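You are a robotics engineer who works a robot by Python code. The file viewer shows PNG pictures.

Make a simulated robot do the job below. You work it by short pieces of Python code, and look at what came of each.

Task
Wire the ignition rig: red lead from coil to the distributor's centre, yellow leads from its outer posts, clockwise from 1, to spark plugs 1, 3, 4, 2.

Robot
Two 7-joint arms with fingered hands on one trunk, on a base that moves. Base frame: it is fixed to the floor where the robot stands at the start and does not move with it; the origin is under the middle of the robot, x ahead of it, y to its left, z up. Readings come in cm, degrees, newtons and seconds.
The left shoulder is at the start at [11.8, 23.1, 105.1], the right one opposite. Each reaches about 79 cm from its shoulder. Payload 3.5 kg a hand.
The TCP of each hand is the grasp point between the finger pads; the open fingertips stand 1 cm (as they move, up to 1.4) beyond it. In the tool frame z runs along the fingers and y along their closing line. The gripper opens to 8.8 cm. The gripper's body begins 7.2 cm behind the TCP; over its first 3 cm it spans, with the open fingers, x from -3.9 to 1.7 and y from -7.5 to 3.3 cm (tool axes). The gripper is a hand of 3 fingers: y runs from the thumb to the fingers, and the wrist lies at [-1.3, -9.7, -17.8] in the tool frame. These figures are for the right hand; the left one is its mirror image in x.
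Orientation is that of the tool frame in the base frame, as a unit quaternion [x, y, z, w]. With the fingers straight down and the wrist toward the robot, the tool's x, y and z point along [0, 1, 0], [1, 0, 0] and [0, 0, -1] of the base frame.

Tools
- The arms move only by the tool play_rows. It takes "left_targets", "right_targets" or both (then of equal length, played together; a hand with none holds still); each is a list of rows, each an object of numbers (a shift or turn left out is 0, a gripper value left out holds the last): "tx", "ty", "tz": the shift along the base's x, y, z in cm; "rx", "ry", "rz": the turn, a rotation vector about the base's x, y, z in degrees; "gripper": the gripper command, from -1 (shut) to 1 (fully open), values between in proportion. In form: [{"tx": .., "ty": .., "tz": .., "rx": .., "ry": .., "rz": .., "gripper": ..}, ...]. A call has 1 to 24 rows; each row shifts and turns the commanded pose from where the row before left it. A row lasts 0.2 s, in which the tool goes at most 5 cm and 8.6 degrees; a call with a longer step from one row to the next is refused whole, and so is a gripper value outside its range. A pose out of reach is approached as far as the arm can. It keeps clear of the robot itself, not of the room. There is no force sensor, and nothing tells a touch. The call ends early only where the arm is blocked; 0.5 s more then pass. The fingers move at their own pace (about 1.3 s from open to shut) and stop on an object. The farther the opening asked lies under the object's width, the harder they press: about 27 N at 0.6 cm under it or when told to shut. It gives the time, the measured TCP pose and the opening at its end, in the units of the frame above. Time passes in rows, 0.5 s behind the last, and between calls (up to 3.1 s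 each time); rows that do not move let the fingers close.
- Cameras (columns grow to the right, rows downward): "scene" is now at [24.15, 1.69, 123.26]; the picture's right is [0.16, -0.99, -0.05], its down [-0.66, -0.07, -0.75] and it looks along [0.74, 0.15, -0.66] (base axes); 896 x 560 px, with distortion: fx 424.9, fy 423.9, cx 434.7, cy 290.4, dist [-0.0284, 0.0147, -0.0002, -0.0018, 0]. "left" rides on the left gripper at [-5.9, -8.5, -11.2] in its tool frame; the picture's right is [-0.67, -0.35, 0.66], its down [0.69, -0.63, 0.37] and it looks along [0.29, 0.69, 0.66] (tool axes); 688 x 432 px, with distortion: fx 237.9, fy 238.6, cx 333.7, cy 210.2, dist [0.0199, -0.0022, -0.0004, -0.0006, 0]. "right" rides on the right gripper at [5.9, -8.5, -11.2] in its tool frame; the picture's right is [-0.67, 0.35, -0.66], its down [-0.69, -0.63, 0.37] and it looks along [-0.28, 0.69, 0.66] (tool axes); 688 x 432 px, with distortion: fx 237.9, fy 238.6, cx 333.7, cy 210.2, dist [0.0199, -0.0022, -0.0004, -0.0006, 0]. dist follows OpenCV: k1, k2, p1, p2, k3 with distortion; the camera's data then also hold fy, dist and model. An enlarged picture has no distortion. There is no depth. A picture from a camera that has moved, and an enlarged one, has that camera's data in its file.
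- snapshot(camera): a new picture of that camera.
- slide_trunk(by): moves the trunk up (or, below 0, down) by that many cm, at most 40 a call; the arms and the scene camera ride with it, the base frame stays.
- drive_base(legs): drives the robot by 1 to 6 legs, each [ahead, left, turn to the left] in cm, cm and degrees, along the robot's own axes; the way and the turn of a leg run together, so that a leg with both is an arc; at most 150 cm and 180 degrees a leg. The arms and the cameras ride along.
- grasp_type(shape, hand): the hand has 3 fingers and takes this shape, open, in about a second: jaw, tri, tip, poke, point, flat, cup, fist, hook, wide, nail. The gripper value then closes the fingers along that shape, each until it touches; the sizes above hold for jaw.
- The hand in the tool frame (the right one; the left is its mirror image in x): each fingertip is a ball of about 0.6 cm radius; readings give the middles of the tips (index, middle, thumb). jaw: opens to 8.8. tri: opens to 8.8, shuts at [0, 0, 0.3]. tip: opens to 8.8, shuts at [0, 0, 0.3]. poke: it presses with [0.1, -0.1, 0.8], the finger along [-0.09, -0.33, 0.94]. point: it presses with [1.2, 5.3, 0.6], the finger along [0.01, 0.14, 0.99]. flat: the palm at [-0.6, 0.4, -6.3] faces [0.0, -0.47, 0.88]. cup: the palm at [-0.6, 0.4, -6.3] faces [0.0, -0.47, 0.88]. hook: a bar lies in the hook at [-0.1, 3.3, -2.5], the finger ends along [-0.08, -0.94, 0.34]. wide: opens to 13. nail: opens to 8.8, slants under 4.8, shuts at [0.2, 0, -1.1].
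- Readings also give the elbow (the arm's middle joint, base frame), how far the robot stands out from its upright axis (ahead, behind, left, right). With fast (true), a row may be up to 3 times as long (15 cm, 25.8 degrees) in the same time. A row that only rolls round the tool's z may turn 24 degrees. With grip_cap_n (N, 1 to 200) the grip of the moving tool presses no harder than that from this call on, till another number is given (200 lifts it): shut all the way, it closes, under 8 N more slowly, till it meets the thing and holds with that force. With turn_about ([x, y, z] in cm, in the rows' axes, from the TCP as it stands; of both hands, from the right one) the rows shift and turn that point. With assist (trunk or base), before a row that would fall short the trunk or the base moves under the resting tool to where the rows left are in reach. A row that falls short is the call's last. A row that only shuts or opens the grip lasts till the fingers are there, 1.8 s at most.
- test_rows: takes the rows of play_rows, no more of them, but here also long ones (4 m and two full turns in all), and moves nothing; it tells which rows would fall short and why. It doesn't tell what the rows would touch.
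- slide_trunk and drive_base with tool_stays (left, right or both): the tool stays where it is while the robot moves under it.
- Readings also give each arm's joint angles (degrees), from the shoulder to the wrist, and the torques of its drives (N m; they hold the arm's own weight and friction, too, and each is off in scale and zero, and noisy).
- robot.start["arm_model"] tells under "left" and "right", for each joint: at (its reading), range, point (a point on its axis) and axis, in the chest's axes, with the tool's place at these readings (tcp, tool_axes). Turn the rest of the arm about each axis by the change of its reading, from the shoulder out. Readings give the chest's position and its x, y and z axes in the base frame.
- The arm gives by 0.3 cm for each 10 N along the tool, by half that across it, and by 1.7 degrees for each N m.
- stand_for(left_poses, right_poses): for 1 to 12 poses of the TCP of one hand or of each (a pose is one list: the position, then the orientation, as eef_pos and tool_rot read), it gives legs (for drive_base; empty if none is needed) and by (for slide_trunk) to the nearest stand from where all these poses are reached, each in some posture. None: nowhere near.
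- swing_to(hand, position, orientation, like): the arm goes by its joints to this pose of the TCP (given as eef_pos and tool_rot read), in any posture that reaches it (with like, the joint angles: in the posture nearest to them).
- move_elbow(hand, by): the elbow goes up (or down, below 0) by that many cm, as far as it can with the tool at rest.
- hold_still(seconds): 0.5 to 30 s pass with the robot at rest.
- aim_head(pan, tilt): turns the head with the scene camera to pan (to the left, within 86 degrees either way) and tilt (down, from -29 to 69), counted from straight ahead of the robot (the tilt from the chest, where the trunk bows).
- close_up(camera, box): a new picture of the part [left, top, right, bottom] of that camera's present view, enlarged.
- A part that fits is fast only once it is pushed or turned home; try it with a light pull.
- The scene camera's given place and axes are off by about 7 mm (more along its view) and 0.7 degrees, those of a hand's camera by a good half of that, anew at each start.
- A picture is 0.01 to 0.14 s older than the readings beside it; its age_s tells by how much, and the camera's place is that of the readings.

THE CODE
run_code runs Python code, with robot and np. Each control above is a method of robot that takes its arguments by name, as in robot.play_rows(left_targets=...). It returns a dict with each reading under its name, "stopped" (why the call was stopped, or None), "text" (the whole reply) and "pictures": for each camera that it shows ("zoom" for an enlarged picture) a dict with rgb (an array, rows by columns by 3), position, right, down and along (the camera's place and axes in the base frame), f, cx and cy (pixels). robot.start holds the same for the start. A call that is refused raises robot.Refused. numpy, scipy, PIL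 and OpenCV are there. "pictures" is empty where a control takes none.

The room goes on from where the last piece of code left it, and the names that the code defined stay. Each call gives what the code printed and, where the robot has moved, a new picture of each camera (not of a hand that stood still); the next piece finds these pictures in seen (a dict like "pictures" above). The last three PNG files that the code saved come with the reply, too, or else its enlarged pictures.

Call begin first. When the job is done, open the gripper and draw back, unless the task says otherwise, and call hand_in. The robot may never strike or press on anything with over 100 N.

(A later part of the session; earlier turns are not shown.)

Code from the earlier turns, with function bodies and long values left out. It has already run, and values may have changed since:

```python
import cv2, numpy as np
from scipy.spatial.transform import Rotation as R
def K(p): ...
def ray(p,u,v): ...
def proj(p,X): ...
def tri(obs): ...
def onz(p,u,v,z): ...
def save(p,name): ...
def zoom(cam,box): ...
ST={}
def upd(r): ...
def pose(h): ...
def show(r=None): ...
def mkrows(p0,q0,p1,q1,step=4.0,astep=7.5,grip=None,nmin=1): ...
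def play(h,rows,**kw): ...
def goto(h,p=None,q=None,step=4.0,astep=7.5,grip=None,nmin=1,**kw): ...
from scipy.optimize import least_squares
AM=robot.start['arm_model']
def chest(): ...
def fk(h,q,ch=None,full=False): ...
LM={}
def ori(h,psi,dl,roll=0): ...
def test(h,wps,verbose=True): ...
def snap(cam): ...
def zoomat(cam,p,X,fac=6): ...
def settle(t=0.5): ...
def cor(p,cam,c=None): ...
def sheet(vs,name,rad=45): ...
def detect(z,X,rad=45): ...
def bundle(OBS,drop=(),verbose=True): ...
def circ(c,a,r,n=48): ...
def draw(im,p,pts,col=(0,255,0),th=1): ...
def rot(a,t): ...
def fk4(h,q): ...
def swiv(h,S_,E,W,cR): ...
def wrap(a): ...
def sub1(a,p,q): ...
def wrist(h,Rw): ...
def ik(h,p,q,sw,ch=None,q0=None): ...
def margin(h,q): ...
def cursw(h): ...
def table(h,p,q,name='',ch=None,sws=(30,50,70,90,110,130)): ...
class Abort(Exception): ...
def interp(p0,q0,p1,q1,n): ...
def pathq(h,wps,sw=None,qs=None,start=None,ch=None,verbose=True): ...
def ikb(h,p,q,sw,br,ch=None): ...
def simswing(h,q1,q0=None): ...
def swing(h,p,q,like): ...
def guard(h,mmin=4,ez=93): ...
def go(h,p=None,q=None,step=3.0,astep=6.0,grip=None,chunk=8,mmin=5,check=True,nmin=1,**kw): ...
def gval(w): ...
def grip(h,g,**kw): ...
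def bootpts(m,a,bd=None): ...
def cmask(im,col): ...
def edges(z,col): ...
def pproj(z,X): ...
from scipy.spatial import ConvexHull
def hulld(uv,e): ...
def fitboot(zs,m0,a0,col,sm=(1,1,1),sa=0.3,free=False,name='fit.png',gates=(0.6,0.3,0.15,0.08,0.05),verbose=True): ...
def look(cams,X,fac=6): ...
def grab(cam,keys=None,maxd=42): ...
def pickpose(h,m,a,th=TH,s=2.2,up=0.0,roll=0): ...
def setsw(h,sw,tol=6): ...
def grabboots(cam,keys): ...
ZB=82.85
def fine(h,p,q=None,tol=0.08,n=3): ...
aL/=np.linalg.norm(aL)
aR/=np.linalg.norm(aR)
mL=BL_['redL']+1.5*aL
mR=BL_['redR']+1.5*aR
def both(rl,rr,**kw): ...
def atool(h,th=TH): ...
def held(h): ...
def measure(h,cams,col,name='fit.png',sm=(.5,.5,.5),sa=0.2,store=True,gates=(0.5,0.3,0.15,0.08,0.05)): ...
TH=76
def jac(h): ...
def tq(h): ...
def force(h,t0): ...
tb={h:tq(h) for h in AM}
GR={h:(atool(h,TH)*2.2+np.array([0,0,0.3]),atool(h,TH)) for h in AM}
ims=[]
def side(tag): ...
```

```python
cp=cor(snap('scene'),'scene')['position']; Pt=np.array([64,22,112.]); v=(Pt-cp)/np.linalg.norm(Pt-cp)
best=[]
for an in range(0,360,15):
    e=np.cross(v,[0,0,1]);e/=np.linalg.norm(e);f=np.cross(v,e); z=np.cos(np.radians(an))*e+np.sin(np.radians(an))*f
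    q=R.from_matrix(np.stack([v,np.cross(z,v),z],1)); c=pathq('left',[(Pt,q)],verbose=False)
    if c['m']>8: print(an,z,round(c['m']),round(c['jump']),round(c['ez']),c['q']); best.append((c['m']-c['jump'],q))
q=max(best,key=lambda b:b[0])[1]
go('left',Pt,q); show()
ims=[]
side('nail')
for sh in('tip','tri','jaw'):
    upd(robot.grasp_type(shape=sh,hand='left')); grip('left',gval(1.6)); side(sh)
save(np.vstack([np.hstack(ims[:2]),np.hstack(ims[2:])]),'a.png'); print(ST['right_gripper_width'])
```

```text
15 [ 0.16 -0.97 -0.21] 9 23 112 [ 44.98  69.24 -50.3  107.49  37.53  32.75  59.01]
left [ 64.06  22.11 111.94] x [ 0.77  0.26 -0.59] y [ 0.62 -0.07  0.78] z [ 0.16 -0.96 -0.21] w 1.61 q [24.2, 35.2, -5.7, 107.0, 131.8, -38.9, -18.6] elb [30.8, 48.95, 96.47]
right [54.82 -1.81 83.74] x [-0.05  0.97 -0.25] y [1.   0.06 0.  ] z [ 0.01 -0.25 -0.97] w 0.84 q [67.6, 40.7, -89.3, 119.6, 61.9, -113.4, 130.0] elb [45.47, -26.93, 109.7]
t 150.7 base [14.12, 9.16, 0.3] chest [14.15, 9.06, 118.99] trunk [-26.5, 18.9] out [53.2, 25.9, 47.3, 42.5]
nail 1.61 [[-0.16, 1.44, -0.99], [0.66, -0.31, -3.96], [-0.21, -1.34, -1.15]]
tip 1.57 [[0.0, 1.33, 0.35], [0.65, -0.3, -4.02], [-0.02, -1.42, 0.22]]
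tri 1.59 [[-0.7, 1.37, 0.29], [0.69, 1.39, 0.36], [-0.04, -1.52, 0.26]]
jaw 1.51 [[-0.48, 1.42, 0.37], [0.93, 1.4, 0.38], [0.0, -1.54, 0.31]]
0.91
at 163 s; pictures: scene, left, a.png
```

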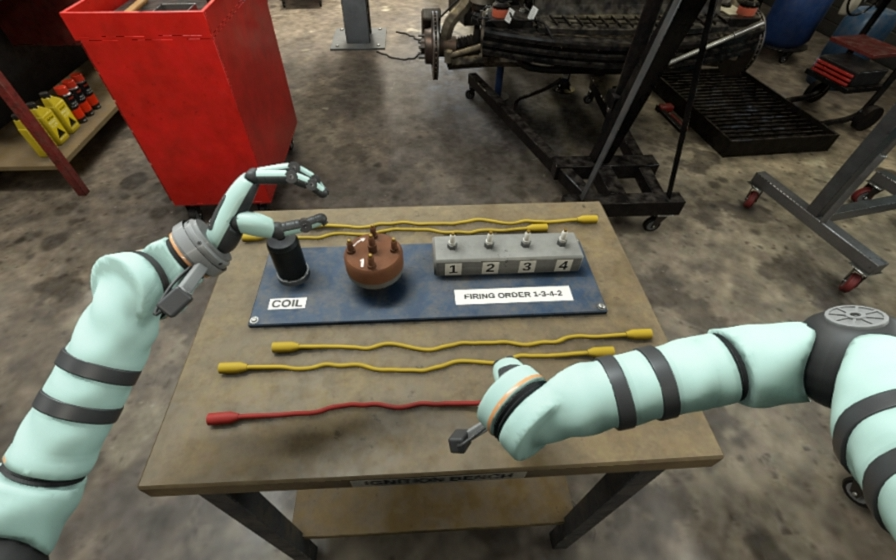

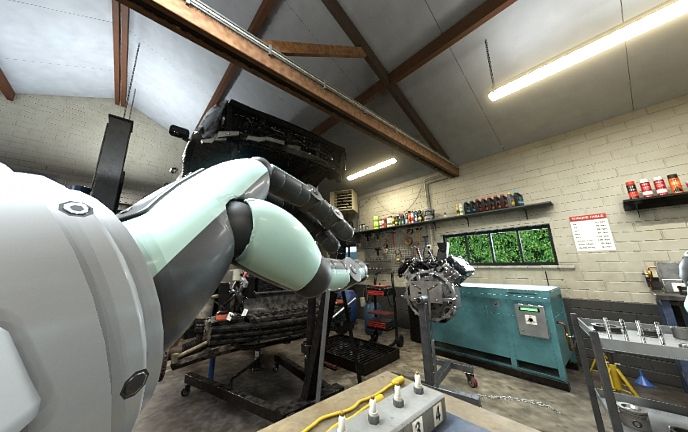

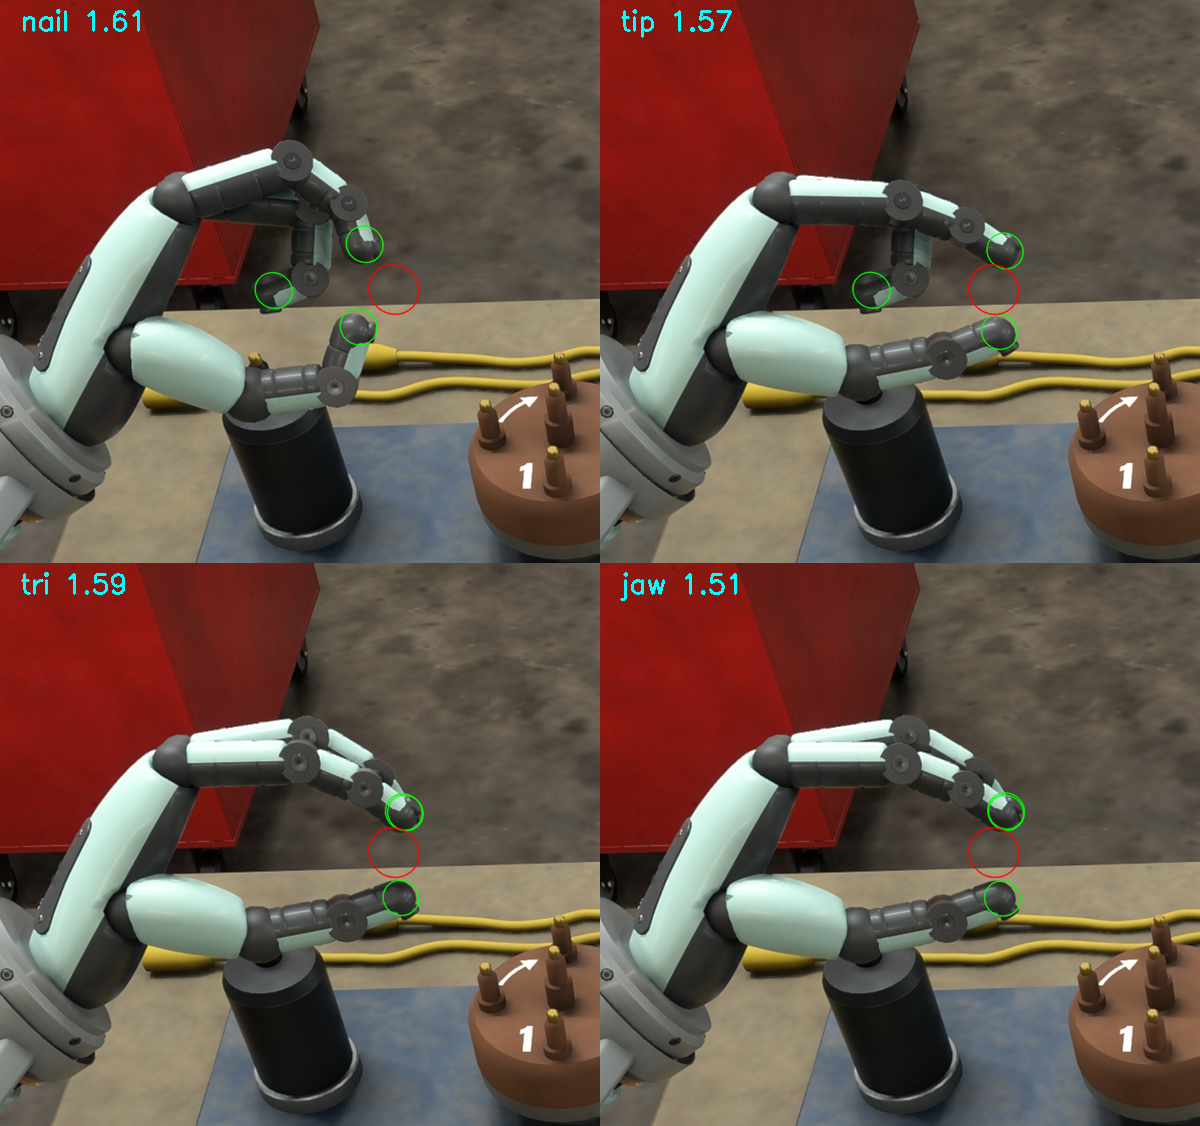

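```python
pt,qt=[58,38,102],ori('left',-87,88)
q1=ikb('left',pt,qt,80,-1); print(q1); simswing('left',q1)
swing('left',pt,qt,q1)
upd(robot.grasp_type(shape='tri',hand='left')); grip('left',gval(3.6)); settle()
zL=look(['left','scene'],np.array([52.6,40,82.85]))
mL,aL=fitboot(zL,[52.3,41.7,82.85],[-.1,1,0],'red',sm=(1,1,0.05),name='a.png')
show()
```

```text
[ 35.67  78.33 -22.82 130.36  85.34 -94.04  87.75]
    [ 63.8   22.24 112.08] wrist [ 55.9   40.37 107.55] elb [30.96 49.14 96.3 ]
    [ 60.8   20.91 110.  ] wrist [ 55.13  40.38 110.47] elb [31.5  51.87 98.87]
    [ 58.64  21.39 107.01] wrist [ 54.11  40.23 113.02] elb [ 31.78  54.34 101.73]
    [ 57.43  23.7  104.01] wrist [ 52.87  40.   115.19] elb [ 31.77  56.5  104.83]
    [ 57.08  27.55 101.81] wrist [ 51.46  39.75 117.02] elb [ 31.45  58.34 108.11]
    [ 57.38  32.51 101.01] wrist [ 49.9   39.53 118.51] elb [ 30.82  59.82 111.51]
    [ 58.  38. 102.] wrist [ 48.24  39.38 119.72] elb [ 29.86  60.94 114.96]
mouth [52.21 41.99 82.91] axis [-0.093, 0.996, -0.004] n [270, 220] 
left [ 58.09  37.97 102.12] x [-0.05  1.   -0.04] y [ 1.    0.05 -0.  ] z [ 0.   -0.04 -1.  ] w 3.63 q [37.0, 80.3, -24.8, 130.7, 85.2, -91.8, 88.0] elb [29.73, 61.28, 115.91]
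right [54.8  -1.79 83.75] x [-0.05  0.97 -0.25] y [1.   0.06 0.  ] z [ 0.01 -0.25 -0.97] w 0.87 q [67.6, 40.8, -89.2, 119.7, 62.0, -113.5, 130.0] elb [45.42, -26.76, 109.49]
t 168.9 base [14.12, 9.16, 0.3] chest [14.03, 9.1, 118.98] trunk [-26.5, 18.9] out [49.4, 25.9, 59.0, 42.4]
at 169 s; pictures: scene, left, a.png
```

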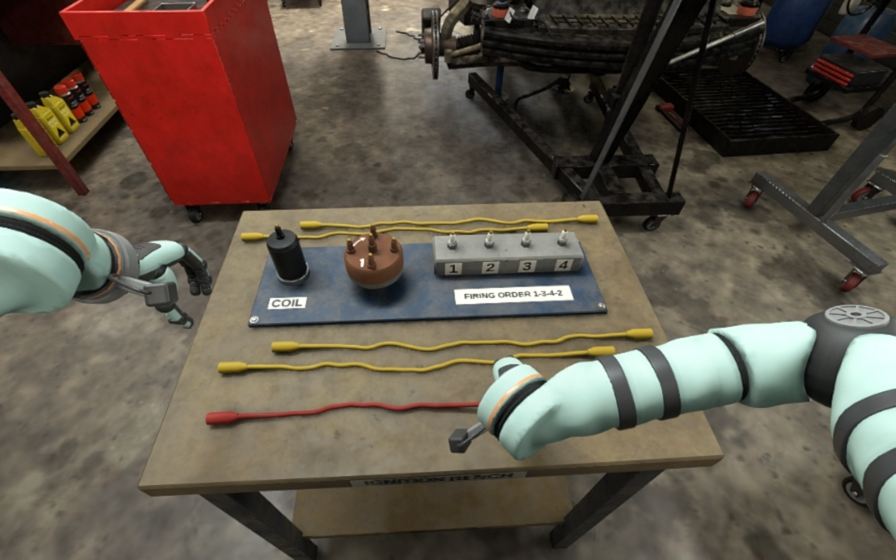

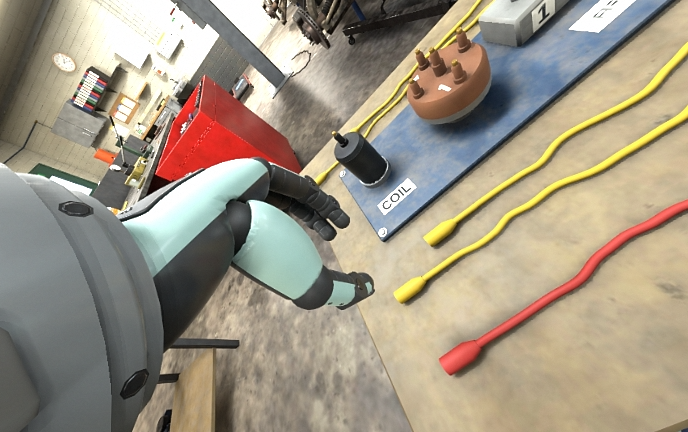

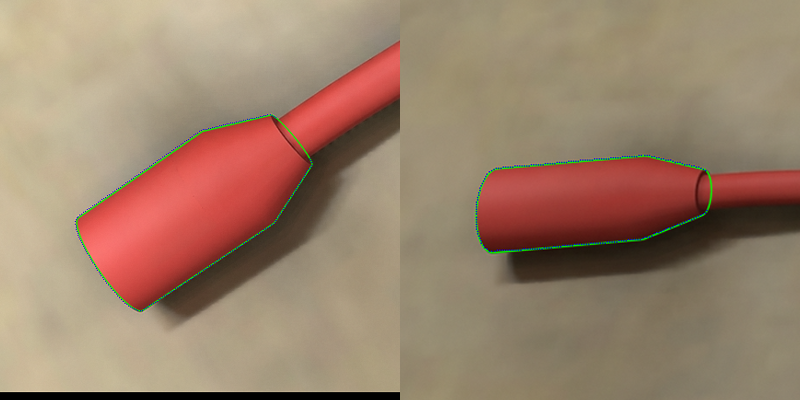

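```python
def touchdown(h,fz=2.5,dz=0.15,n=12,verbose=True):
    go(h,pose(h)[0]-[0,0,0.15],check=False); settle(); t0=tq(h)
    for i in range(n):
        upd(robot.play_rows(**{h+'_targets':[dict(tz=-dz),{}]})); F=force(h,t0)
        if verbose: print('  ',pose(h)[0],F)
        if F[2]>fz: break
    return t0
THL=86
P_,Q_=pickpose('left',mL,aL,th=THL,s=1.9,up=4); go('left',P_,Q_)
P_,Q_=pickpose('left',mL,aL,th=THL,s=1.9,up=0.8); go('left',P_,Q_,step=1); print(fine('left',P_,Q_))
t0=touchdown('left')
for cap in(4,8,14,20):
    grip('left',-1,grip_cap_n=cap); settle(1.0); print(cap,ST['left_gripper_width'],ST['left_fingertips'],pose('left')[0],force('left',t0))
GR['left']=(atool('left',THL)*1.9+np.array([0,0,0.2]),atool('left',THL))
_=measure('left',['left'],'red','a.png')
```

```text
[-0.24 -0.07 -0.01]
   [52.25 40.34 83.49] [-0.74  0.41  1.74]
   [52.13 40.23 83.41] [-0.83  0.48  0.77]
   [52.31 40.17 83.24] [-0.85  0.19  1.55]
   [52.19 40.15 83.25] [-0.48 -0.14  1.18]
   [52.25 40.21 83.02] [ 0.72 -0.35  0.56]
   [52.25 40.26 83.03] [-0.9   0.44  6.47]
4 1.09 [[-0.86, 0.94, 0.39], [0.77, 0.92, 0.34], [0.01, -1.59, 0.31]] [52.24 40.19 83.17] [1.17 1.36 7.23]
8 1.06 [[-0.68, 0.95, 0.42], [0.82, 0.99, 0.26], [0.07, -1.63, 0.26]] [52.23 40.12 83.17] [ 1.11 -0.46  6.77]
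14 0.95 [[-0.8, 0.85, 0.4], [0.82, 0.93, 0.39], [0.11, -1.49, 0.18]] [52.24 40.19 83.16] [0.9  1.23 7.77]
20 0.87 [[-0.69, 0.73, 0.39], [0.82, 0.93, 0.39], [0.04, -1.48, 0.16]] [52.34 40.18 83.06] [ 0.65 -0.95  6.45]
mouth [51.55 41.44 83.12] axis [-0.088, 0.996, 0.033] n [183] 
left in tool: mouth [ 1.33 -0.67  0.02] axis [1.0, 0.008, 0.029] s 1.33 nearest [ 0.01 -0.68 -0.02] theta 88
at 188 s; pictures: scene, left, a.png
```

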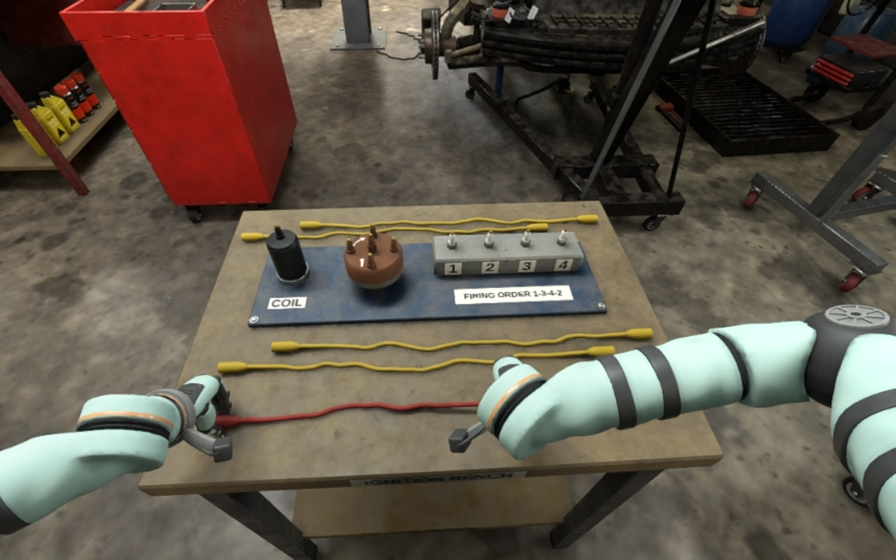

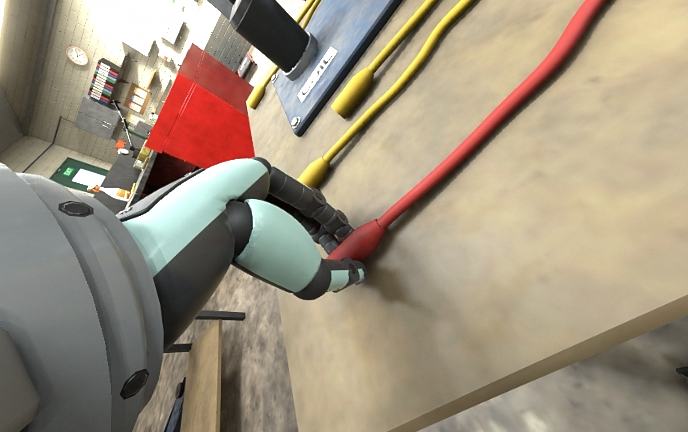

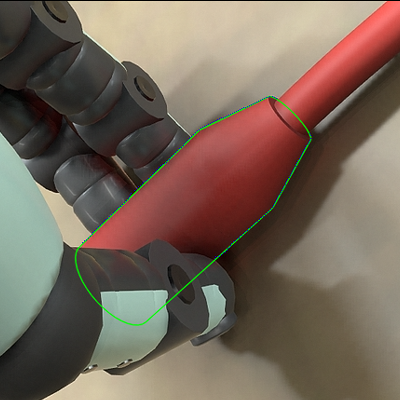

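```python
grip('left',-1,grip_cap_n=14); settle()
for i in range(3):
    upd(robot.play_rows(left_targets=[dict(tz=0.3,ty=-0.05)]*3)); print(ST['left_gripper_width'],ST['left_fingertips'],pose('left')[0])
settle(2); print(ST['left_gripper_width'],ST['left_fingertips'],ST['right_gripper_width'])
_=measure('left',['left','scene'],'red','a.png')
```

```text
0.81 [[-0.78, 0.78, 0.34], [0.76, 0.91, 0.33], [0.11, -1.61, 0.3]] [52.31 40.15 83.82]
0.81 [[-0.78, 0.78, 0.34], [0.76, 0.91, 0.33], [0.11, -1.61, 0.3]] [52.21 39.92 84.52]
0.81 [[-0.78, 0.78, 0.34], [0.61, 0.93, 0.3], [0.11, -1.61, 0.3]] [52.11 39.8  85.53]
0.81 [[-0.78, 0.78, 0.34], [0.61, 0.93, 0.3], [0.0, -1.56, 0.28]] 0.58
mouth [51.7  40.99 85.29] axis [-0.037, 0.999, 0.033] n [178, 132] 
left in tool: mouth [ 1.25 -0.29  0.35] axis [0.998, 0.06, 0.03] s 1.24 nearest [ 0.01 -0.36  0.31] theta 88
at 194 s; pictures: scene, left, a.png
```

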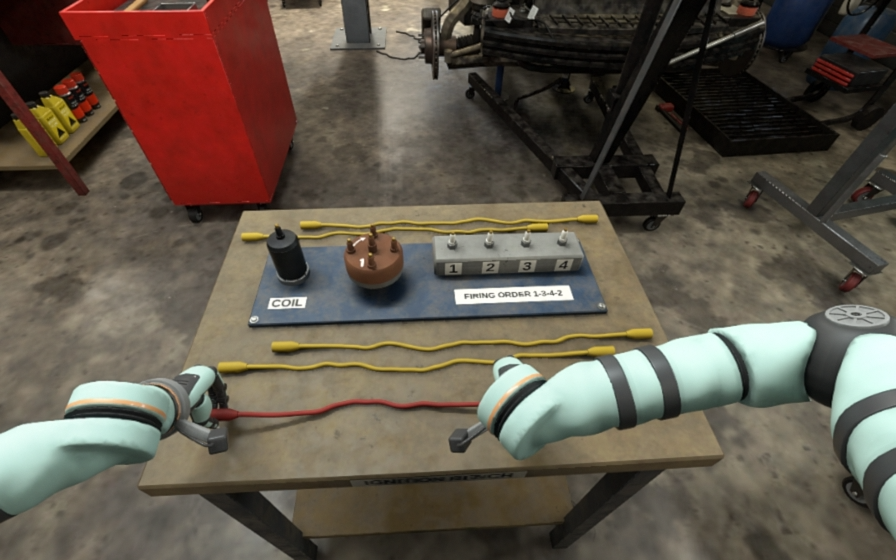

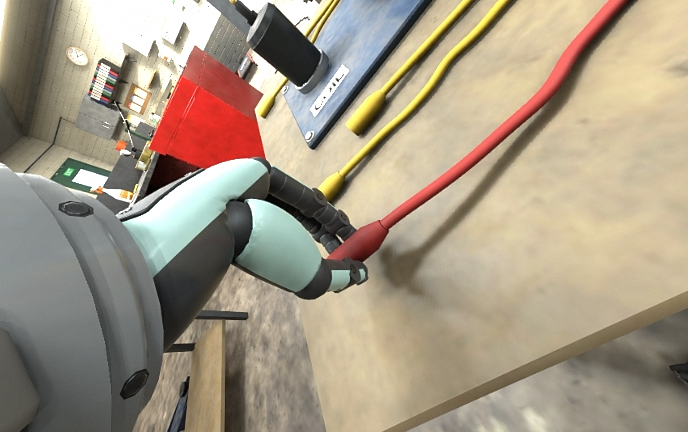

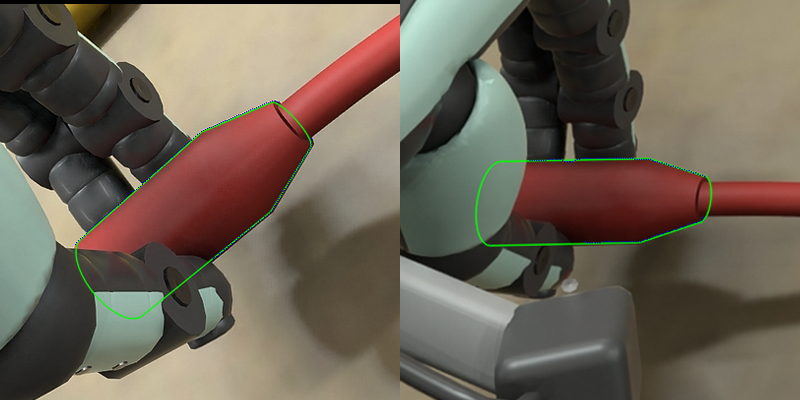

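```python
print(ST['right_fingertips'],pose('right')[0])
_=measure('right',['right'],'red','a.png'); save(snap('right'),'b.png')
```

```text
[[0.83, 0.67, 0.29], [-0.86, 1.22, 0.39], [-0.41, -0.97, 0.17]] [54.81 -1.8  83.74]
mouth [55.6  -5.03 82.69] axis [0.097, -0.982, -0.162] n [75] 
right in tool: mouth [-2.91  0.6   1.82] axis [-0.916, 0.042, 0.4] s 3.42 nearest [0.22 0.46 0.45] theta 66
at 194 s; pictures: a.png, b.png
```

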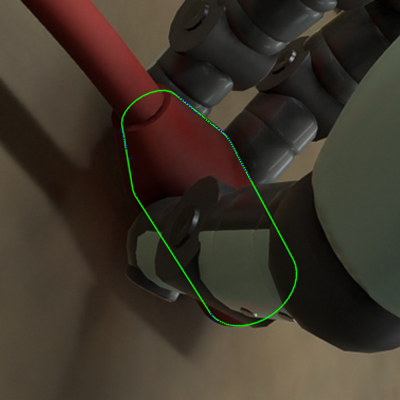

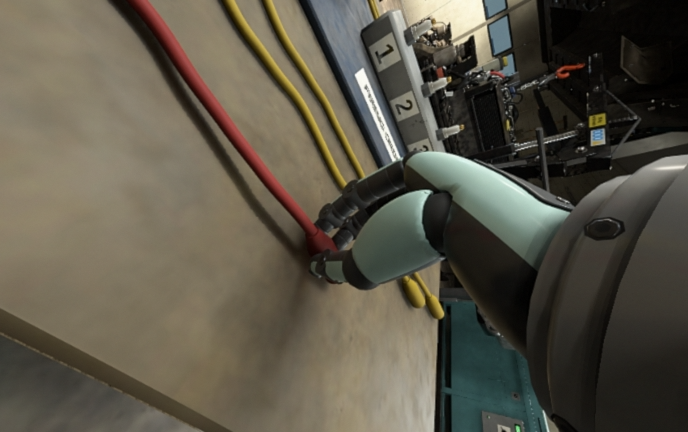

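```python
go('left',pose('left')[0]+[0,0.3,-2.1],step=0.7)
grip('right',gval(3.6)); grip('left',gval(3.6)); settle()
both([dict(tz=1.5)]*3,[dict(tz=1.5)]*3)
upd(robot.grasp_type(shape='tri',hand='right')); grip('right',gval(3.6)); settle()
def findboot(h,m,a,col,name,cams=None):
    zs=look(cams or [h],np.array(m)-2*np.array(a)); m=np.array([m[0],m[1],ZB]); a=np.array([a[0],a[1],0.])
    return fitboot(zs,m,a,col,sm=(1,1,0.004),sa=0.3,name=name,gates=(0.9,0.6,0.3,0.15,0.08,0.05))
mL,aL=findboot('left',[51.8,41.4],[-.05,1],'red','a.png') if False else findboot('left',[51.8,41.4,ZB],[-.05,1,0],'red','a.png')
mR,aR=findboot('right',[55.2,-5,ZB],[.05,-1,0],'red','b.png')
```

```text
mouth [51.56 41.2  82.85] axis [-0.09, 0.995, -0.051] n [278] 
mouth [55.3  -5.14 82.85] axis [-0.118, -0.979, 0.167] n [248]
at 202 s; pictures: scene, right, left, a.png, b.png
```

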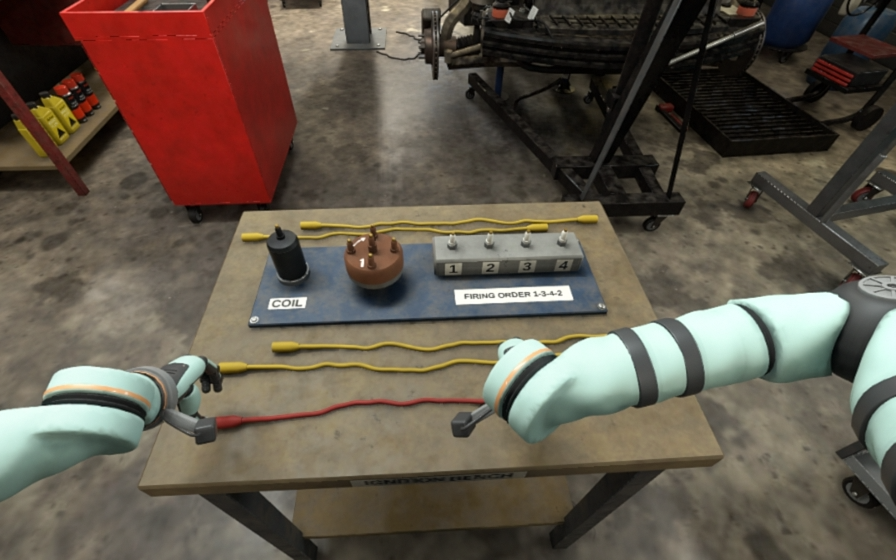

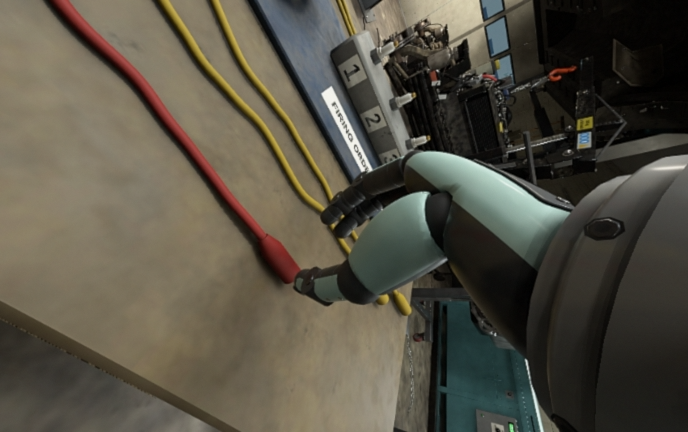

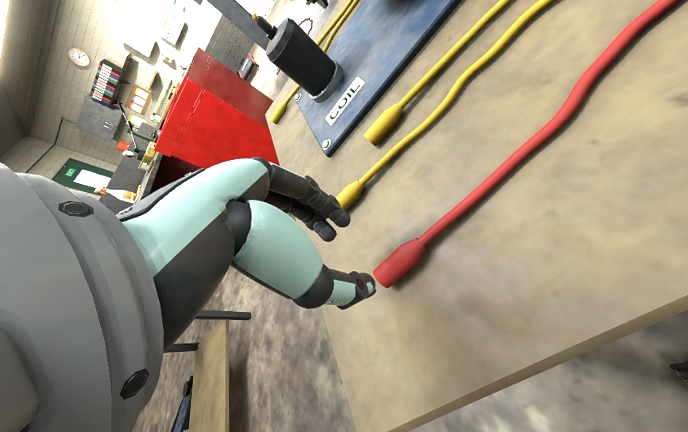

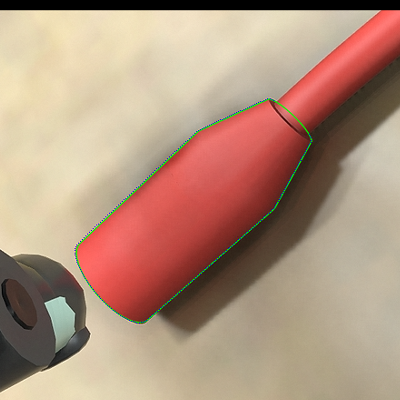

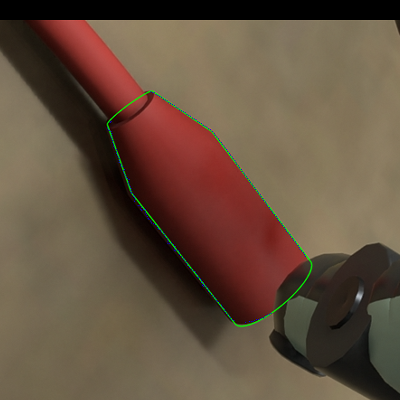

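```python
def fitflat(zs,m0,a0,col,z0=None,name='fit.png',gates=(0.9,0.6,0.3,0.15,0.08,0.06)):
    z0=ZB if z0 is None else z0
    E=[edges(z,col) for z in zs]; x=np.array([m0[0],m0[1],np.arctan2(a0[1],a0[0]),0.]); x0=x.copy()
    un=lambda x:(np.array([x[0],x[1],z0]),np.array([np.cos(x[2]),np.sin(x[2]),0]))
    sc=[((un(x)[0]-z['position'])@z['along'])/z['f'] for z in zs]
    for gate in gates:
        sel=[]
        for z,(e,n),s in zip(zs,E,sc):
            if len(e)==0: sel.append(e);continue
            d,hn=hulld(pproj(z,bootpts(*un(x))),e); sel.append(e[(np.abs(d*s)<gate)&((hn*n).sum(1)>0.88)])
        def f(x):
            P=bootpts(*un(x))
            return np.concatenate([(hulld(pproj(z,P),e)[0]*s-x[3])/gate*3*np.sqrt(min(1,120/len(e))) for z,e,s in zip(zs,sel,sc) if len(e)]+[(x-x0)/np.array([1,1,.4,.01])])
        x=least_squares(f,x,loss='soft_l1',f_scale=0.7,x_scale=0.1,max_nfev=25).x
    m,a=un(x); ims=[]
    for z,e in zip(zs,sel):
        im=z['rgb'].copy(); uv=pproj(z,bootpts(m,a)); hv=uv[ConvexHull(uv).vertices]
        cv2.polylines(im,[np.round(hv*16).astype(np.int32)],True,(0,255,0),1,cv2.LINE_AA,4)
        for u,v in e: im[int(v),int(u)]=(0,0,255)
        c=uv.mean(0); s=max(np.ptp(uv,axis=0).max()*0.85,60)
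        ims.append(cv2.warpAffine(im,np.array([[200/s,0,200-c[0]*200/s],[0,200/s,200-c[1]*200/s]]),(400,400),flags=cv2.INTER_CUBIC))
    if name: save(np.hstack(ims),name)
    print('flat mouth',m,'axis',np.round(a,3).tolist(),'n',[len(e) for e in sel],'grow',round(x[3],3))
    return m,a
def findboot(h,m,a,col,name,cams=None):
    m=np.array([m[0],m[1],ZB]); a=np.array([a[0],a[1],0.]); a/=np.linalg.norm(a)
    return fitflat(look(cams or [h],m-2*a),m,a,col,name=name)
mL,aL=findboot('left',mL,aL,'red','a.png'); mR,aR=findboot('right',mR,[.03,-1,0],'red','b.png')
TH=81; SG=1.7; CAP=14
def pick(h,m,a,th=None,s=None,lift=2.7,drift=(0,0)):
    th=th or TH; s=s or SG
    P_,Q_=pickpose(h,m,a,th=th,s=s,up=2.5); go(h,P_,Q_)
    P_,Q_=pickpose(h,m,a,th=th,s=s,up=0.65); go(h,P_,Q_,step=0.8); print('fine',fine(h,P_,Q_,n=2))
    t0=touchdown(h,fz=3.0,verbose=False); print('down',pose(h)[0],force(h,t0))
    grip(h,-1,grip_cap_n=CAP); settle(0.8); print('closed',ST[h+'_gripper_width'],ST[h+'_fingertips'])
    p,q=pose(h); GR[h]=(q.inv().apply(np.array([m[0],m[1],ZB])-p),q.inv().apply(a))
    if lift:
        upd(robot.play_rows(**{h+'_targets':[dict(tz=lift/9,tx=drift[0]/9,ty=drift[1]/9)]*9})); settle(); print('lifted',ST[h+'_gripper_width'],ST[h+'_fingertips'])
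pick('left',mL,aL,drift=(0,-0.3)); pick('right',mR,aR,drift=(0,0.3))
_=measure('left',['left','scene'],'red','a.png'); _=measure('right',['right','scene'],'red','b.png')
```

```text
flat mouth [51.56 41.24 82.85] axis [-0.115, 0.993, 0.0] n [277] grow 0.007
flat mouth [55.3  -4.98 82.85] axis [-0.008, -1.0, 0.0] n [257] grow -0.013
fine [0.01 0.09 0.12]
down [51.75 39.58 83.2 ] [0.29 1.26 3.06]
closed 1.03 [[-0.8, 1.0, 0.41], [0.67, 1.01, 0.33], [0.05, -1.41, 0.22]]
lifted 1.13 [[-0.74, 1.0, 0.33], [0.67, 1.01, 0.33], [0.05, -1.41, 0.22]]
fine [-0.04  0.04  0.03]
down [55.18 -3.32 83.03] [1.66 0.44 4.6 ]
closed 1.44 [[0.85, 1.14, 0.28], [-0.73, 1.13, 0.27], [0.01, -1.28, 0.24]]
lifted 1.32 [[0.72, 1.1, 0.31], [-0.75, 1.15, 0.19], [-0.02, -1.4, 0.16]]
mouth [51.23 40.75 85.8 ] axis [-0.221, 0.962, 0.162] n [158, 84] 
left in tool: mouth [ 1.45 -0.53  0.35] axis [0.994, -0.111, -0.008] s 1.5 nearest [-0.04 -0.36  0.36] theta 90
mouth [55.25 -4.89 85.33] axis [0.077, -0.997, -0.022] n [144, 0] 
right in tool: mouth [-1.93 -0.06  0.6 ] axis [-0.982, 0.086, 0.169] s 1.99 nearest [ 0.03 -0.23  0.26] theta 80
at 228 s; pictures: scene, right, left, a.png, b.png
```

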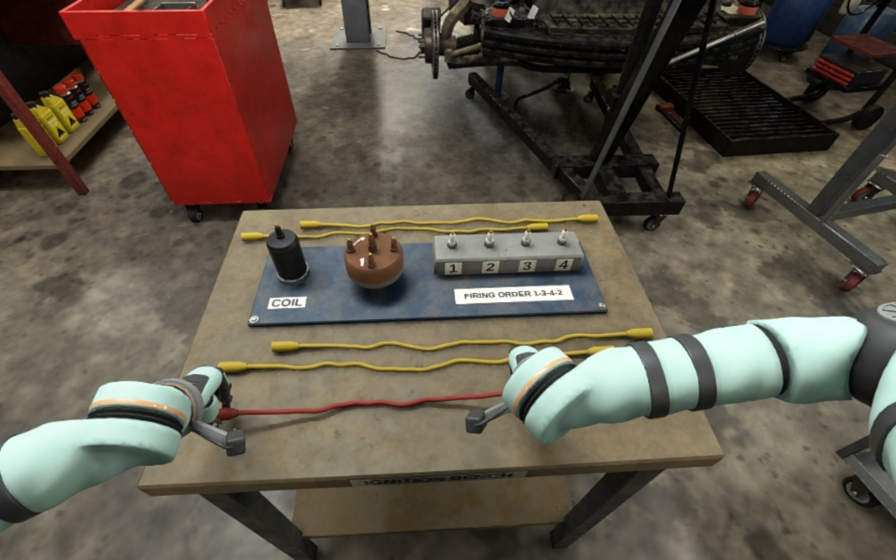

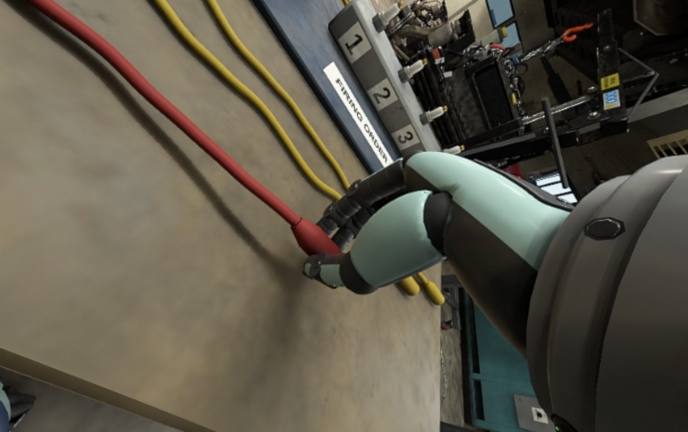

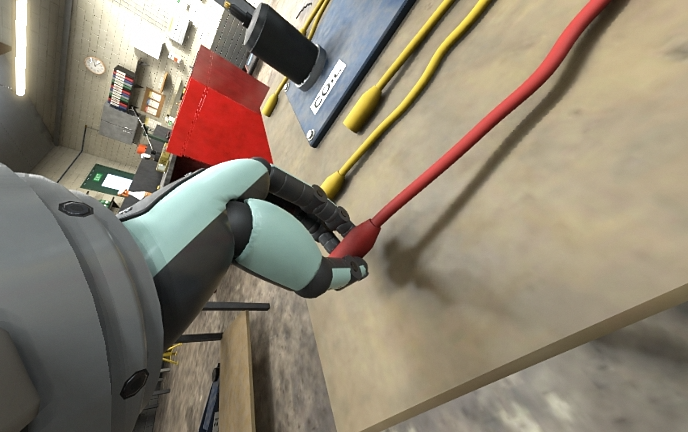

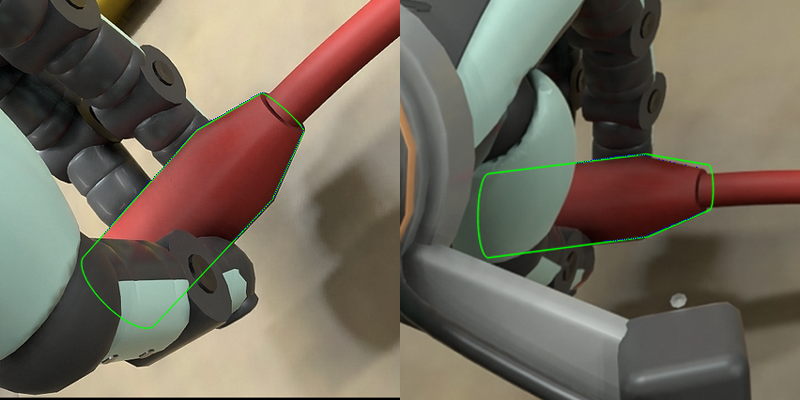

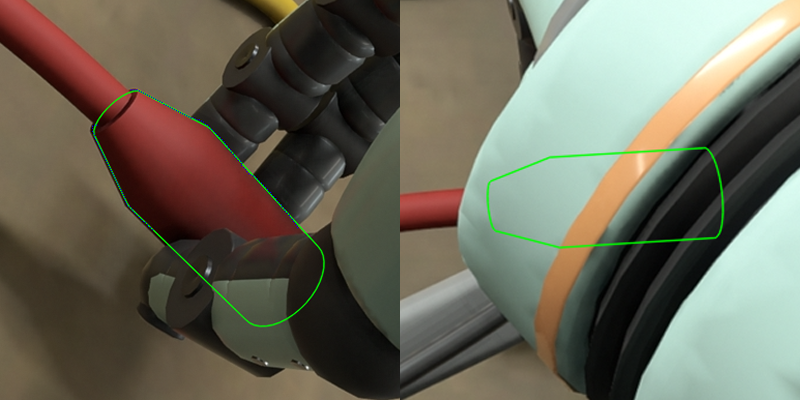

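```python
def align(a,b):
    c=np.cross(a,b); s=np.linalg.norm(c); return R.from_rotvec(c/(s+1e-12)*np.arctan2(s,a@b))
def placeori(h,psi,g=None):
    at=(g or GR[h])[1]; q=ori(h,psi,90-np.degrees(np.arccos(at[2]))); return align(q.apply(at),np.array([0,0,-1.]))*q
def placepos(h,q,mouth): return np.array(mouth,float)-q.apply(GR[h][0])
def arch(phi,mid,psl,psr,L=43.0):
    f=np.radians(phi); ch=(L-5)*np.sinc(f/np.pi)+5*np.cos(f)
    return (np.array(mid)+[-0.04*ch,ch/2,0],ori('left',psl,99-phi)),(np.array(mid)+[0.04*ch,-ch/2,0],ori('right',psr,99-phi))
W=[arch(15,[55,18.5,90],-85,91),arch(35,[59,20,96],-82,90),arch(60,[65,23,101],-75,87),arch(90,[71,26,103],-65,80)]
for w in W: print(w[0][0],w[1][0])
for sw in(60,75,90):
    print('sw',sw)
    pathq('left',[(w[0][0],w[0][1],sw) for w in W]+[(LM['C']+[0,0,4],placeori('left',-60)),(LM['C']+[0,0,-0.5],placeori('left',-60))])
    pathq('right',[(w[1][0],w[1][1],sw) for w in W]+[(LM['DC']+[0,0,4],placeori('right',80)),(LM['DC'],placeori('right',80))])
print(cursw('left'),cursw('right'))
```

```text
[53.3 39.7 90. ] [56.7 -2.7 90. ]
[57.41 39.89 96.  ] [60.59  0.11 96.  ]
[ 63.64  39.96 101.  ] [ 66.36   6.04 101.  ]
[ 70.03  38.1  103.  ] [ 71.97  13.9  103.  ]
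sw 60
   left [53.3 39.7 90. ] sw 60 [  2  54  -5 132  63 -91  72] minmargin 11 ez 101 jump 12
   left [57.41 39.89 96.  ] sw 60 [  6  58   4 124  81 -78  69] minmargin 11 ez 101 jump 12
   left [ 63.64  39.96 101.  ] sw 60 [ 11  59   3 111  91 -58  66] minmargin 11 ez 101 jump 12
   left [ 70.03  38.1  103.  ] sw 60 [ 15  54  -8 101  91 -22  61] minmargin 11 ez 101 jump 12
   left [80.61 35.74 98.7 ] sw 60 [ 36  43 -27  69 190 -16 -46] minmargin -26 ez 101 jump 42
   left [80.61 35.74 94.2 ] sw 60 [ 36  40 -29  60 197 -24 -50] minmargin -33 ez 100 jump 42
   right [56.7 -2.7 90. ] sw 60 [  39   44  -47  127   58 -107  104] minmargin 17 ez 101 jump 14
   right [60.59  0.11 96.  ] sw 60 [ 42  46 -38 123  64 -87 100] minmargin 17 ez 101 jump 14
   right [ 66.36   6.04 101.  ] sw 60 [ 47  43 -39 111  59 -59 102] minmargin 17 ez 101 jump 14
   right [ 71.97  13.9  103.  ] sw 60 [ 52  32 -50  94  14 -25 139] minmargin 17 ez 101 jump 14
   right [79.4  20.15 97.69] sw 60 [ 63  15 -54  57  25  -8 122] minmargin 17 ez 101 jump 14
   right [79.4  20.15 93.69] sw 60 [ 62  11 -56  48 -24  -1 166] minmargin 6 ez 101 jump 44
sw 75
   left [53.3 39.7 90. ] sw 75 [  5  67 -14 132  60 -80  79] minmargin 10 ez 106 jump 8
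   left [57.41 39.89 96.  ] sw 75 [  5  71  -3 124  79 -64  72] minmargin 10 ez 106 jump 8
   left [ 63.64  39.96 101.  ] sw 75 [ 11  71  -6 111  92 -43  66] minmargin 10 ez 106 jump 8
   left [ 70.03  38.1  103.  ] sw 75 [ 19  65 -20 102  97  -8  57] minmargin 10 ez 106 jump 8
   left [80.61 35.74 98.7 ] sw 75 [ 41  50 -42  69 232 -21 -74] minmargin -68 ez 104 jump 74
   left [80.61 35.74 94.2 ] sw 75 [ 41  45 -45  60 227 -28 -67] minmargin -68 ez 102 jump 74
   right [56.7 -2.7 90. ] sw 75 [ 51  52 -60 128  59 -99 113] minmargin 16 ez 107 jump 9
   right [60.59  0.11 96.  ] sw 75 [ 52  56 -52 124  62 -76 107] minmargin 16 ez 107 jump 9
   right [ 66.36   6.04 101.  ] sw 75 [ 57  52 -53 112  54 -49 112] minmargin 16 ez 107 jump 9
   right [ 71.97  13.9  103.  ] sw 75 [ 61  38 -63  94  -5 -26 169] minmargin 3 ez 107 jump 16
   right [79.4  20.15 97.69] sw 75 [ 69  18 -67  57 -23  -9 184] minmargin -12 ez 107 jump 16
   right [79.4  20.15 93.69] sw 75 [ 67  14 -69  49 -77  -8 236] minmargin -64 ez 105 jump 30
sw 90
   left [53.3 39.7 90. ] sw 90 [ 13  80 -28 133  56 -70  88] minmargin 10 ez 108 jump 9
   left [57.41 39.89 96.  ] sw 90 [  9  84 -14 124  75 -50  76] minmargin 10 ez 108 jump 9
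   left [ 63.64  39.96 101.  ] sw 90 [ 15  83 -19 112  93 -28  65] minmargin 10 ez 108 jump 9
   left [ 70.03  38.1  103.  ] sw 90 [ 27  75 -36 102  80   6  76] minmargin -2 ez 108 jump 86
   left [80.61 35.74 98.7 ] sw 90 [ 48  56 -59  70  63  29  81] minmargin -2 ez 107 jump 86
   left [80.61 35.74 94.2 ] sw 90 [ 47  50 -61  60  53  35  86] minmargin -2 ez 105 jump 86
   right [56.7 -2.7 90. ] sw 90 [ 65  57 -77 128  57 -89 121] minmargin 16 ez 112 jump 7
   right [60.59  0.11 96.  ] sw 90 [ 66  62 -69 124  58 -65 116] minmargin 16 ez 112 jump 7
   right [ 66.36   6.04 101.  ] sw 90 [ 70  57 -71 112  46 -39 126] minmargin 16 ez 112 jump 7
   right [ 71.97  13.9  103.  ] sw 90 [ 71  42 -78  94 -18 -30 198] minmargin -26 ez 112 jump 14
   right [79.4  20.15 97.69] sw 90 [ 75  20 -81  57 -44 -14 221] minmargin -49 ez 110 jump 14
   right [79.4  20.15 93.69] sw 90 [ 72  16 -83  49 -70 -15 247] minmargin -75 ez 108 jump 14
78.73007931479212 89.85117283958857
at 228 s; pictures: none, as the robot has not moved
```

```python
def pmap(h,p,psis,dl,sws=(85,100,115,130),ch=None,br=1):
    print(h,np.array(p),'dl',dl)
    for ps in psis:
        s=f'  psi{ps:5d} '
        for sw in sws:
            r=ik(h,p,ori(h,ps,dl),sw,ch)
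            if r is None or not r[0]: s+=' | none'.ljust(32);continue
            q=r[0][0 if br<0 else 1]; s+=f' | q4 {q[3]:3.0f} {q[4]:4.0f} {q[5]:4.0f} {q[6]:4.0f} m{margin(h,q):3.0f}'
        print(s)
pmap('left',LM['C'],(-90,-75,-60,-45,-30),2)
pmap('left',LM['D1'],(-75,-60,-45,-30,-15),8)
pmap('left',LM['DL'],(-60,-45,-30),8)
pmap('right',LM['DC'],(60,75,90,105),9)
pmap('right',LM['P1'],(20,35,50,65),9)
pmap('right',LM['P4'],(35,50,65,80),9)
```

```text
left [80.61 35.74 94.7 ] dl 2
  psi  -90  | none                          | none                          | none                          | none                         
  psi  -75  | q4  46    1   44  132 m 40 | q4  46   21   47  122 m 44 | q4  46   38   52  114 m 44 | q4  46   53   58  108 m 40
  psi  -60  | q4  66   53   22   93 m 64 | q4  66   70   32   83 m 64 | q4  66   81   42   78 m 56 | q4  66   89   52   77 m 37
  psi  -45  | q4  77  111   34   31 m 53 | q4  77  112   43   38 m 52 | q4  77  114   53   44 m 50 | q4  77  117   62   49 m 34
  psi  -30  | q4  82  124   58    8 m 40 | q4  82  126   66   16 m 38 | q4  82  129   73   23 m 35 | q4  82  134   79   32 m 30
left [75.7  19.96 92.67] dl 8
  psi  -75  | q4  78   74   16   70 m 66 | q4  78   85   28   64 m 65 | q4  78   91   39   63 m 47 | q4  78   96   50   64 m 30
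  psi  -60  | q4  87  122   36   14 m 42 | q4  87  120   46   24 m 44 | q4  87  119   55   32 m 44 | q4  87  120   64   39 m 28
  psi  -45  | q4  91  128   63   -3 m 36 | q4  91  129   71    6 m 35 | q4  91  131   77   15 m 33 | q4  91  135   83   24 m 25
  psi  -30  | q4  90  127   89  -13 m 37 | q4  90  132   95   -4 m 32 | q4  90  138   99    5 m 26 | q4  89  146  100   15 m 18
  psi  -15  | q4  83  124  112  -21 m 40 | q4  83  134  115  -13 m 30 | q4  83  145  116   -2 m 19 | q4  83  158  113    9 m  6
left [79.22 23.86 92.68] dl 8
  psi  -60  | q4  77  113   26   29 m 51 | q4  78  112   36   37 m 52 | q4  77  113   45   44 m 47 | q4  77  115   55   50 m 30
  psi  -45  | q4  83  129   51    4 m 35 | q4  83  129   59   13 m 35 | q4  83  131   65   22 m 33 | q4  83  134   72   31 m 28
  psi  -30  | q4  84  130   77   -7 m 34 | q4  84  134   82    1 m 30 | q4  84  140   86   10 m 24 | q4  83  147   89   19 m 17
right [79.4  20.15 93.69] dl 9
  psi   60  | q4  56  136   46    7 m 28 | q4  56  140   50   15 m 24 | q4  56  145   54   24 m 19 | q4  56  151   56   33 m 13
  psi   75  | q4  51  115   23   36 m 38 | q4  51  117   29   43 m 38 | q4  51  121   36   50 m 37 | q4  51  126   41   57 m 27
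  psi   90  | q4  32   24   25  122 m 30 | q4  32   45   29  113 m 30 | q4  32   62   33  107 m 30 | q4  32   77   38  104 m 28
  psi  105  | none                          | none                          | none                          | none                         
right [83.61  6.35 90.46] dl 9
  psi   20  | q4  41  139   81   -4 m 25 | q4  41  150   82    1 m 14 | q4  41  162   82    7 m  2 | q4  41  175   81   13 m-11
  psi   35  | q4  54  135   66    1 m 29 | q4  54  143   69    8 m 21 | q4  54  151   71   15 m 13 | q4  54  160   72   23 m  4
  psi   50  | q4  56  129   45   13 m 35 | q4  56  133   50   21 m 31 | q4  56  138   54   28 m 26 | q4  56  144   58   36 m 20
  psi   65  | q4  50  100   24   47 m 48 | q4  50  106   31   51 m 48 | q4  50  112   38   56 m 43 | q4  50  119   44   61 m 29
right [ 84.63 -14.04  90.48] dl 9
  psi   35  | q4  65  128   45   11 m 36 | q4  65  131   52   19 m 33 | q4  65  135   57   27 m 29 | q4  65  140   62   36 m 24
  psi   50  | q4  59  102   23   44 m 57 | q4  59  106   32   49 m 57 | q4  59  111   40   54 m 51 | q4  59  116   47   59 m 34
  psi   65  | q4  41   21   28  119 m 39 | q4  42   43   32  108 m 40 | q4  42   60   38  101 m 40 | q4  42   74   44   97 m 38
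  psi   80  | none                          | none                          | none                          | none
at 228 s; pictures: none, as the robot has not moved
```

```python
def go2(wl,wr,step=2.5,astep=5.0,chunk=8):
    for h,w in(('left',wl),('right',wr)):
        c=pathq(h,[w],verbose=False)
        if c['m']<5 or c['ez']<93 or c['jump']>40: raise Abort(f'precheck {h} {c["m"]} {c["ez"]} {c["jump"]} {c["q"]}')
    n=max(len(mkrows(*pose(h),np.array(w[0],float),w[1],step,astep)) for h,w in(('left',wl),('right',wr)))
    rl=mkrows(*pose('left'),np.array(wl[0],float),wl[1],step,astep,nmin=n); rr=mkrows(*pose('right'),np.array(wr[0],float),wr[1],step,astep,nmin=n)
    for i in range(0,n,chunk):
        both(rl[i:i+chunk],rr[i:i+chunk]); guard('left');guard('right')
def widths(): return ST['left_gripper_width'],ST['right_gripper_width']
for w in[arch(15,[55,18.5,90],-85,91),arch(35,[59,20,96],-80,88),arch(55,[64,22,101],-72,84)]:
    go2(*w); print(widths(),cursw('left'),cursw('right'))
    if min(widths())<0.5: break
settle(); show()
_=measure('left',['left','scene'],'red','a.png'); _=measure('right',['right','scene'],'red','b.png')
```

```text
(1.13, 1.31) 88.1428385134831 91.20866813692827
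(1.13, 1.29) 91.03511103796963 89.76415761595968
(1.11, 1.42) 84.13976804459222 82.9208589238723
left [ 62.78  39.66 101.1 ] x [-0.22  0.67 -0.71] y [0.95 0.31 0.  ] z [ 0.23 -0.68 -0.7 ] w 1.11 q [11.5, 79.8, -10.4, 117.4, 79.0, -40.3, 82.1] elb [23.67, 62.56, 113.14]
right [ 65.44   4.26 101.06] x [0.08 0.69 0.72] y [ 0.99 -0.11  0.  ] z [ 0.08  0.72 -0.69] w 1.42 q [62.9, 57.3, -60.6, 117.2, 51.7, -54.0, 123.7] elb [41.76, -33.91, 112.86]
t 232.5 base [14.12, 9.16, 0.3] chest [14.15, 9.03, 118.83] trunk [-26.5, 18.9] out [55.7, 25.9, 60.4, 49.7]
mouth [62.2  40.36 99.65] axis [-0.188, 0.599, -0.778] n [150, 108] 
left in tool: mouth [ 1.63 -0.34  0.41] axis [0.995, 0.008, 0.097] s 1.66 nearest [-0.02 -0.35  0.25] theta 84
mouth [65.22  3.43 99.47] axis [-0.092, -0.639, -0.764] n [148, 101] 
right in tool: mouth [-1.73 -0.13  0.48] axis [-0.998, -0.022, 0.061] s 1.76 nearest [ 0.02 -0.09  0.37] theta 87
at 232 s; pictures: scene, right, left, a.png, b.png
```

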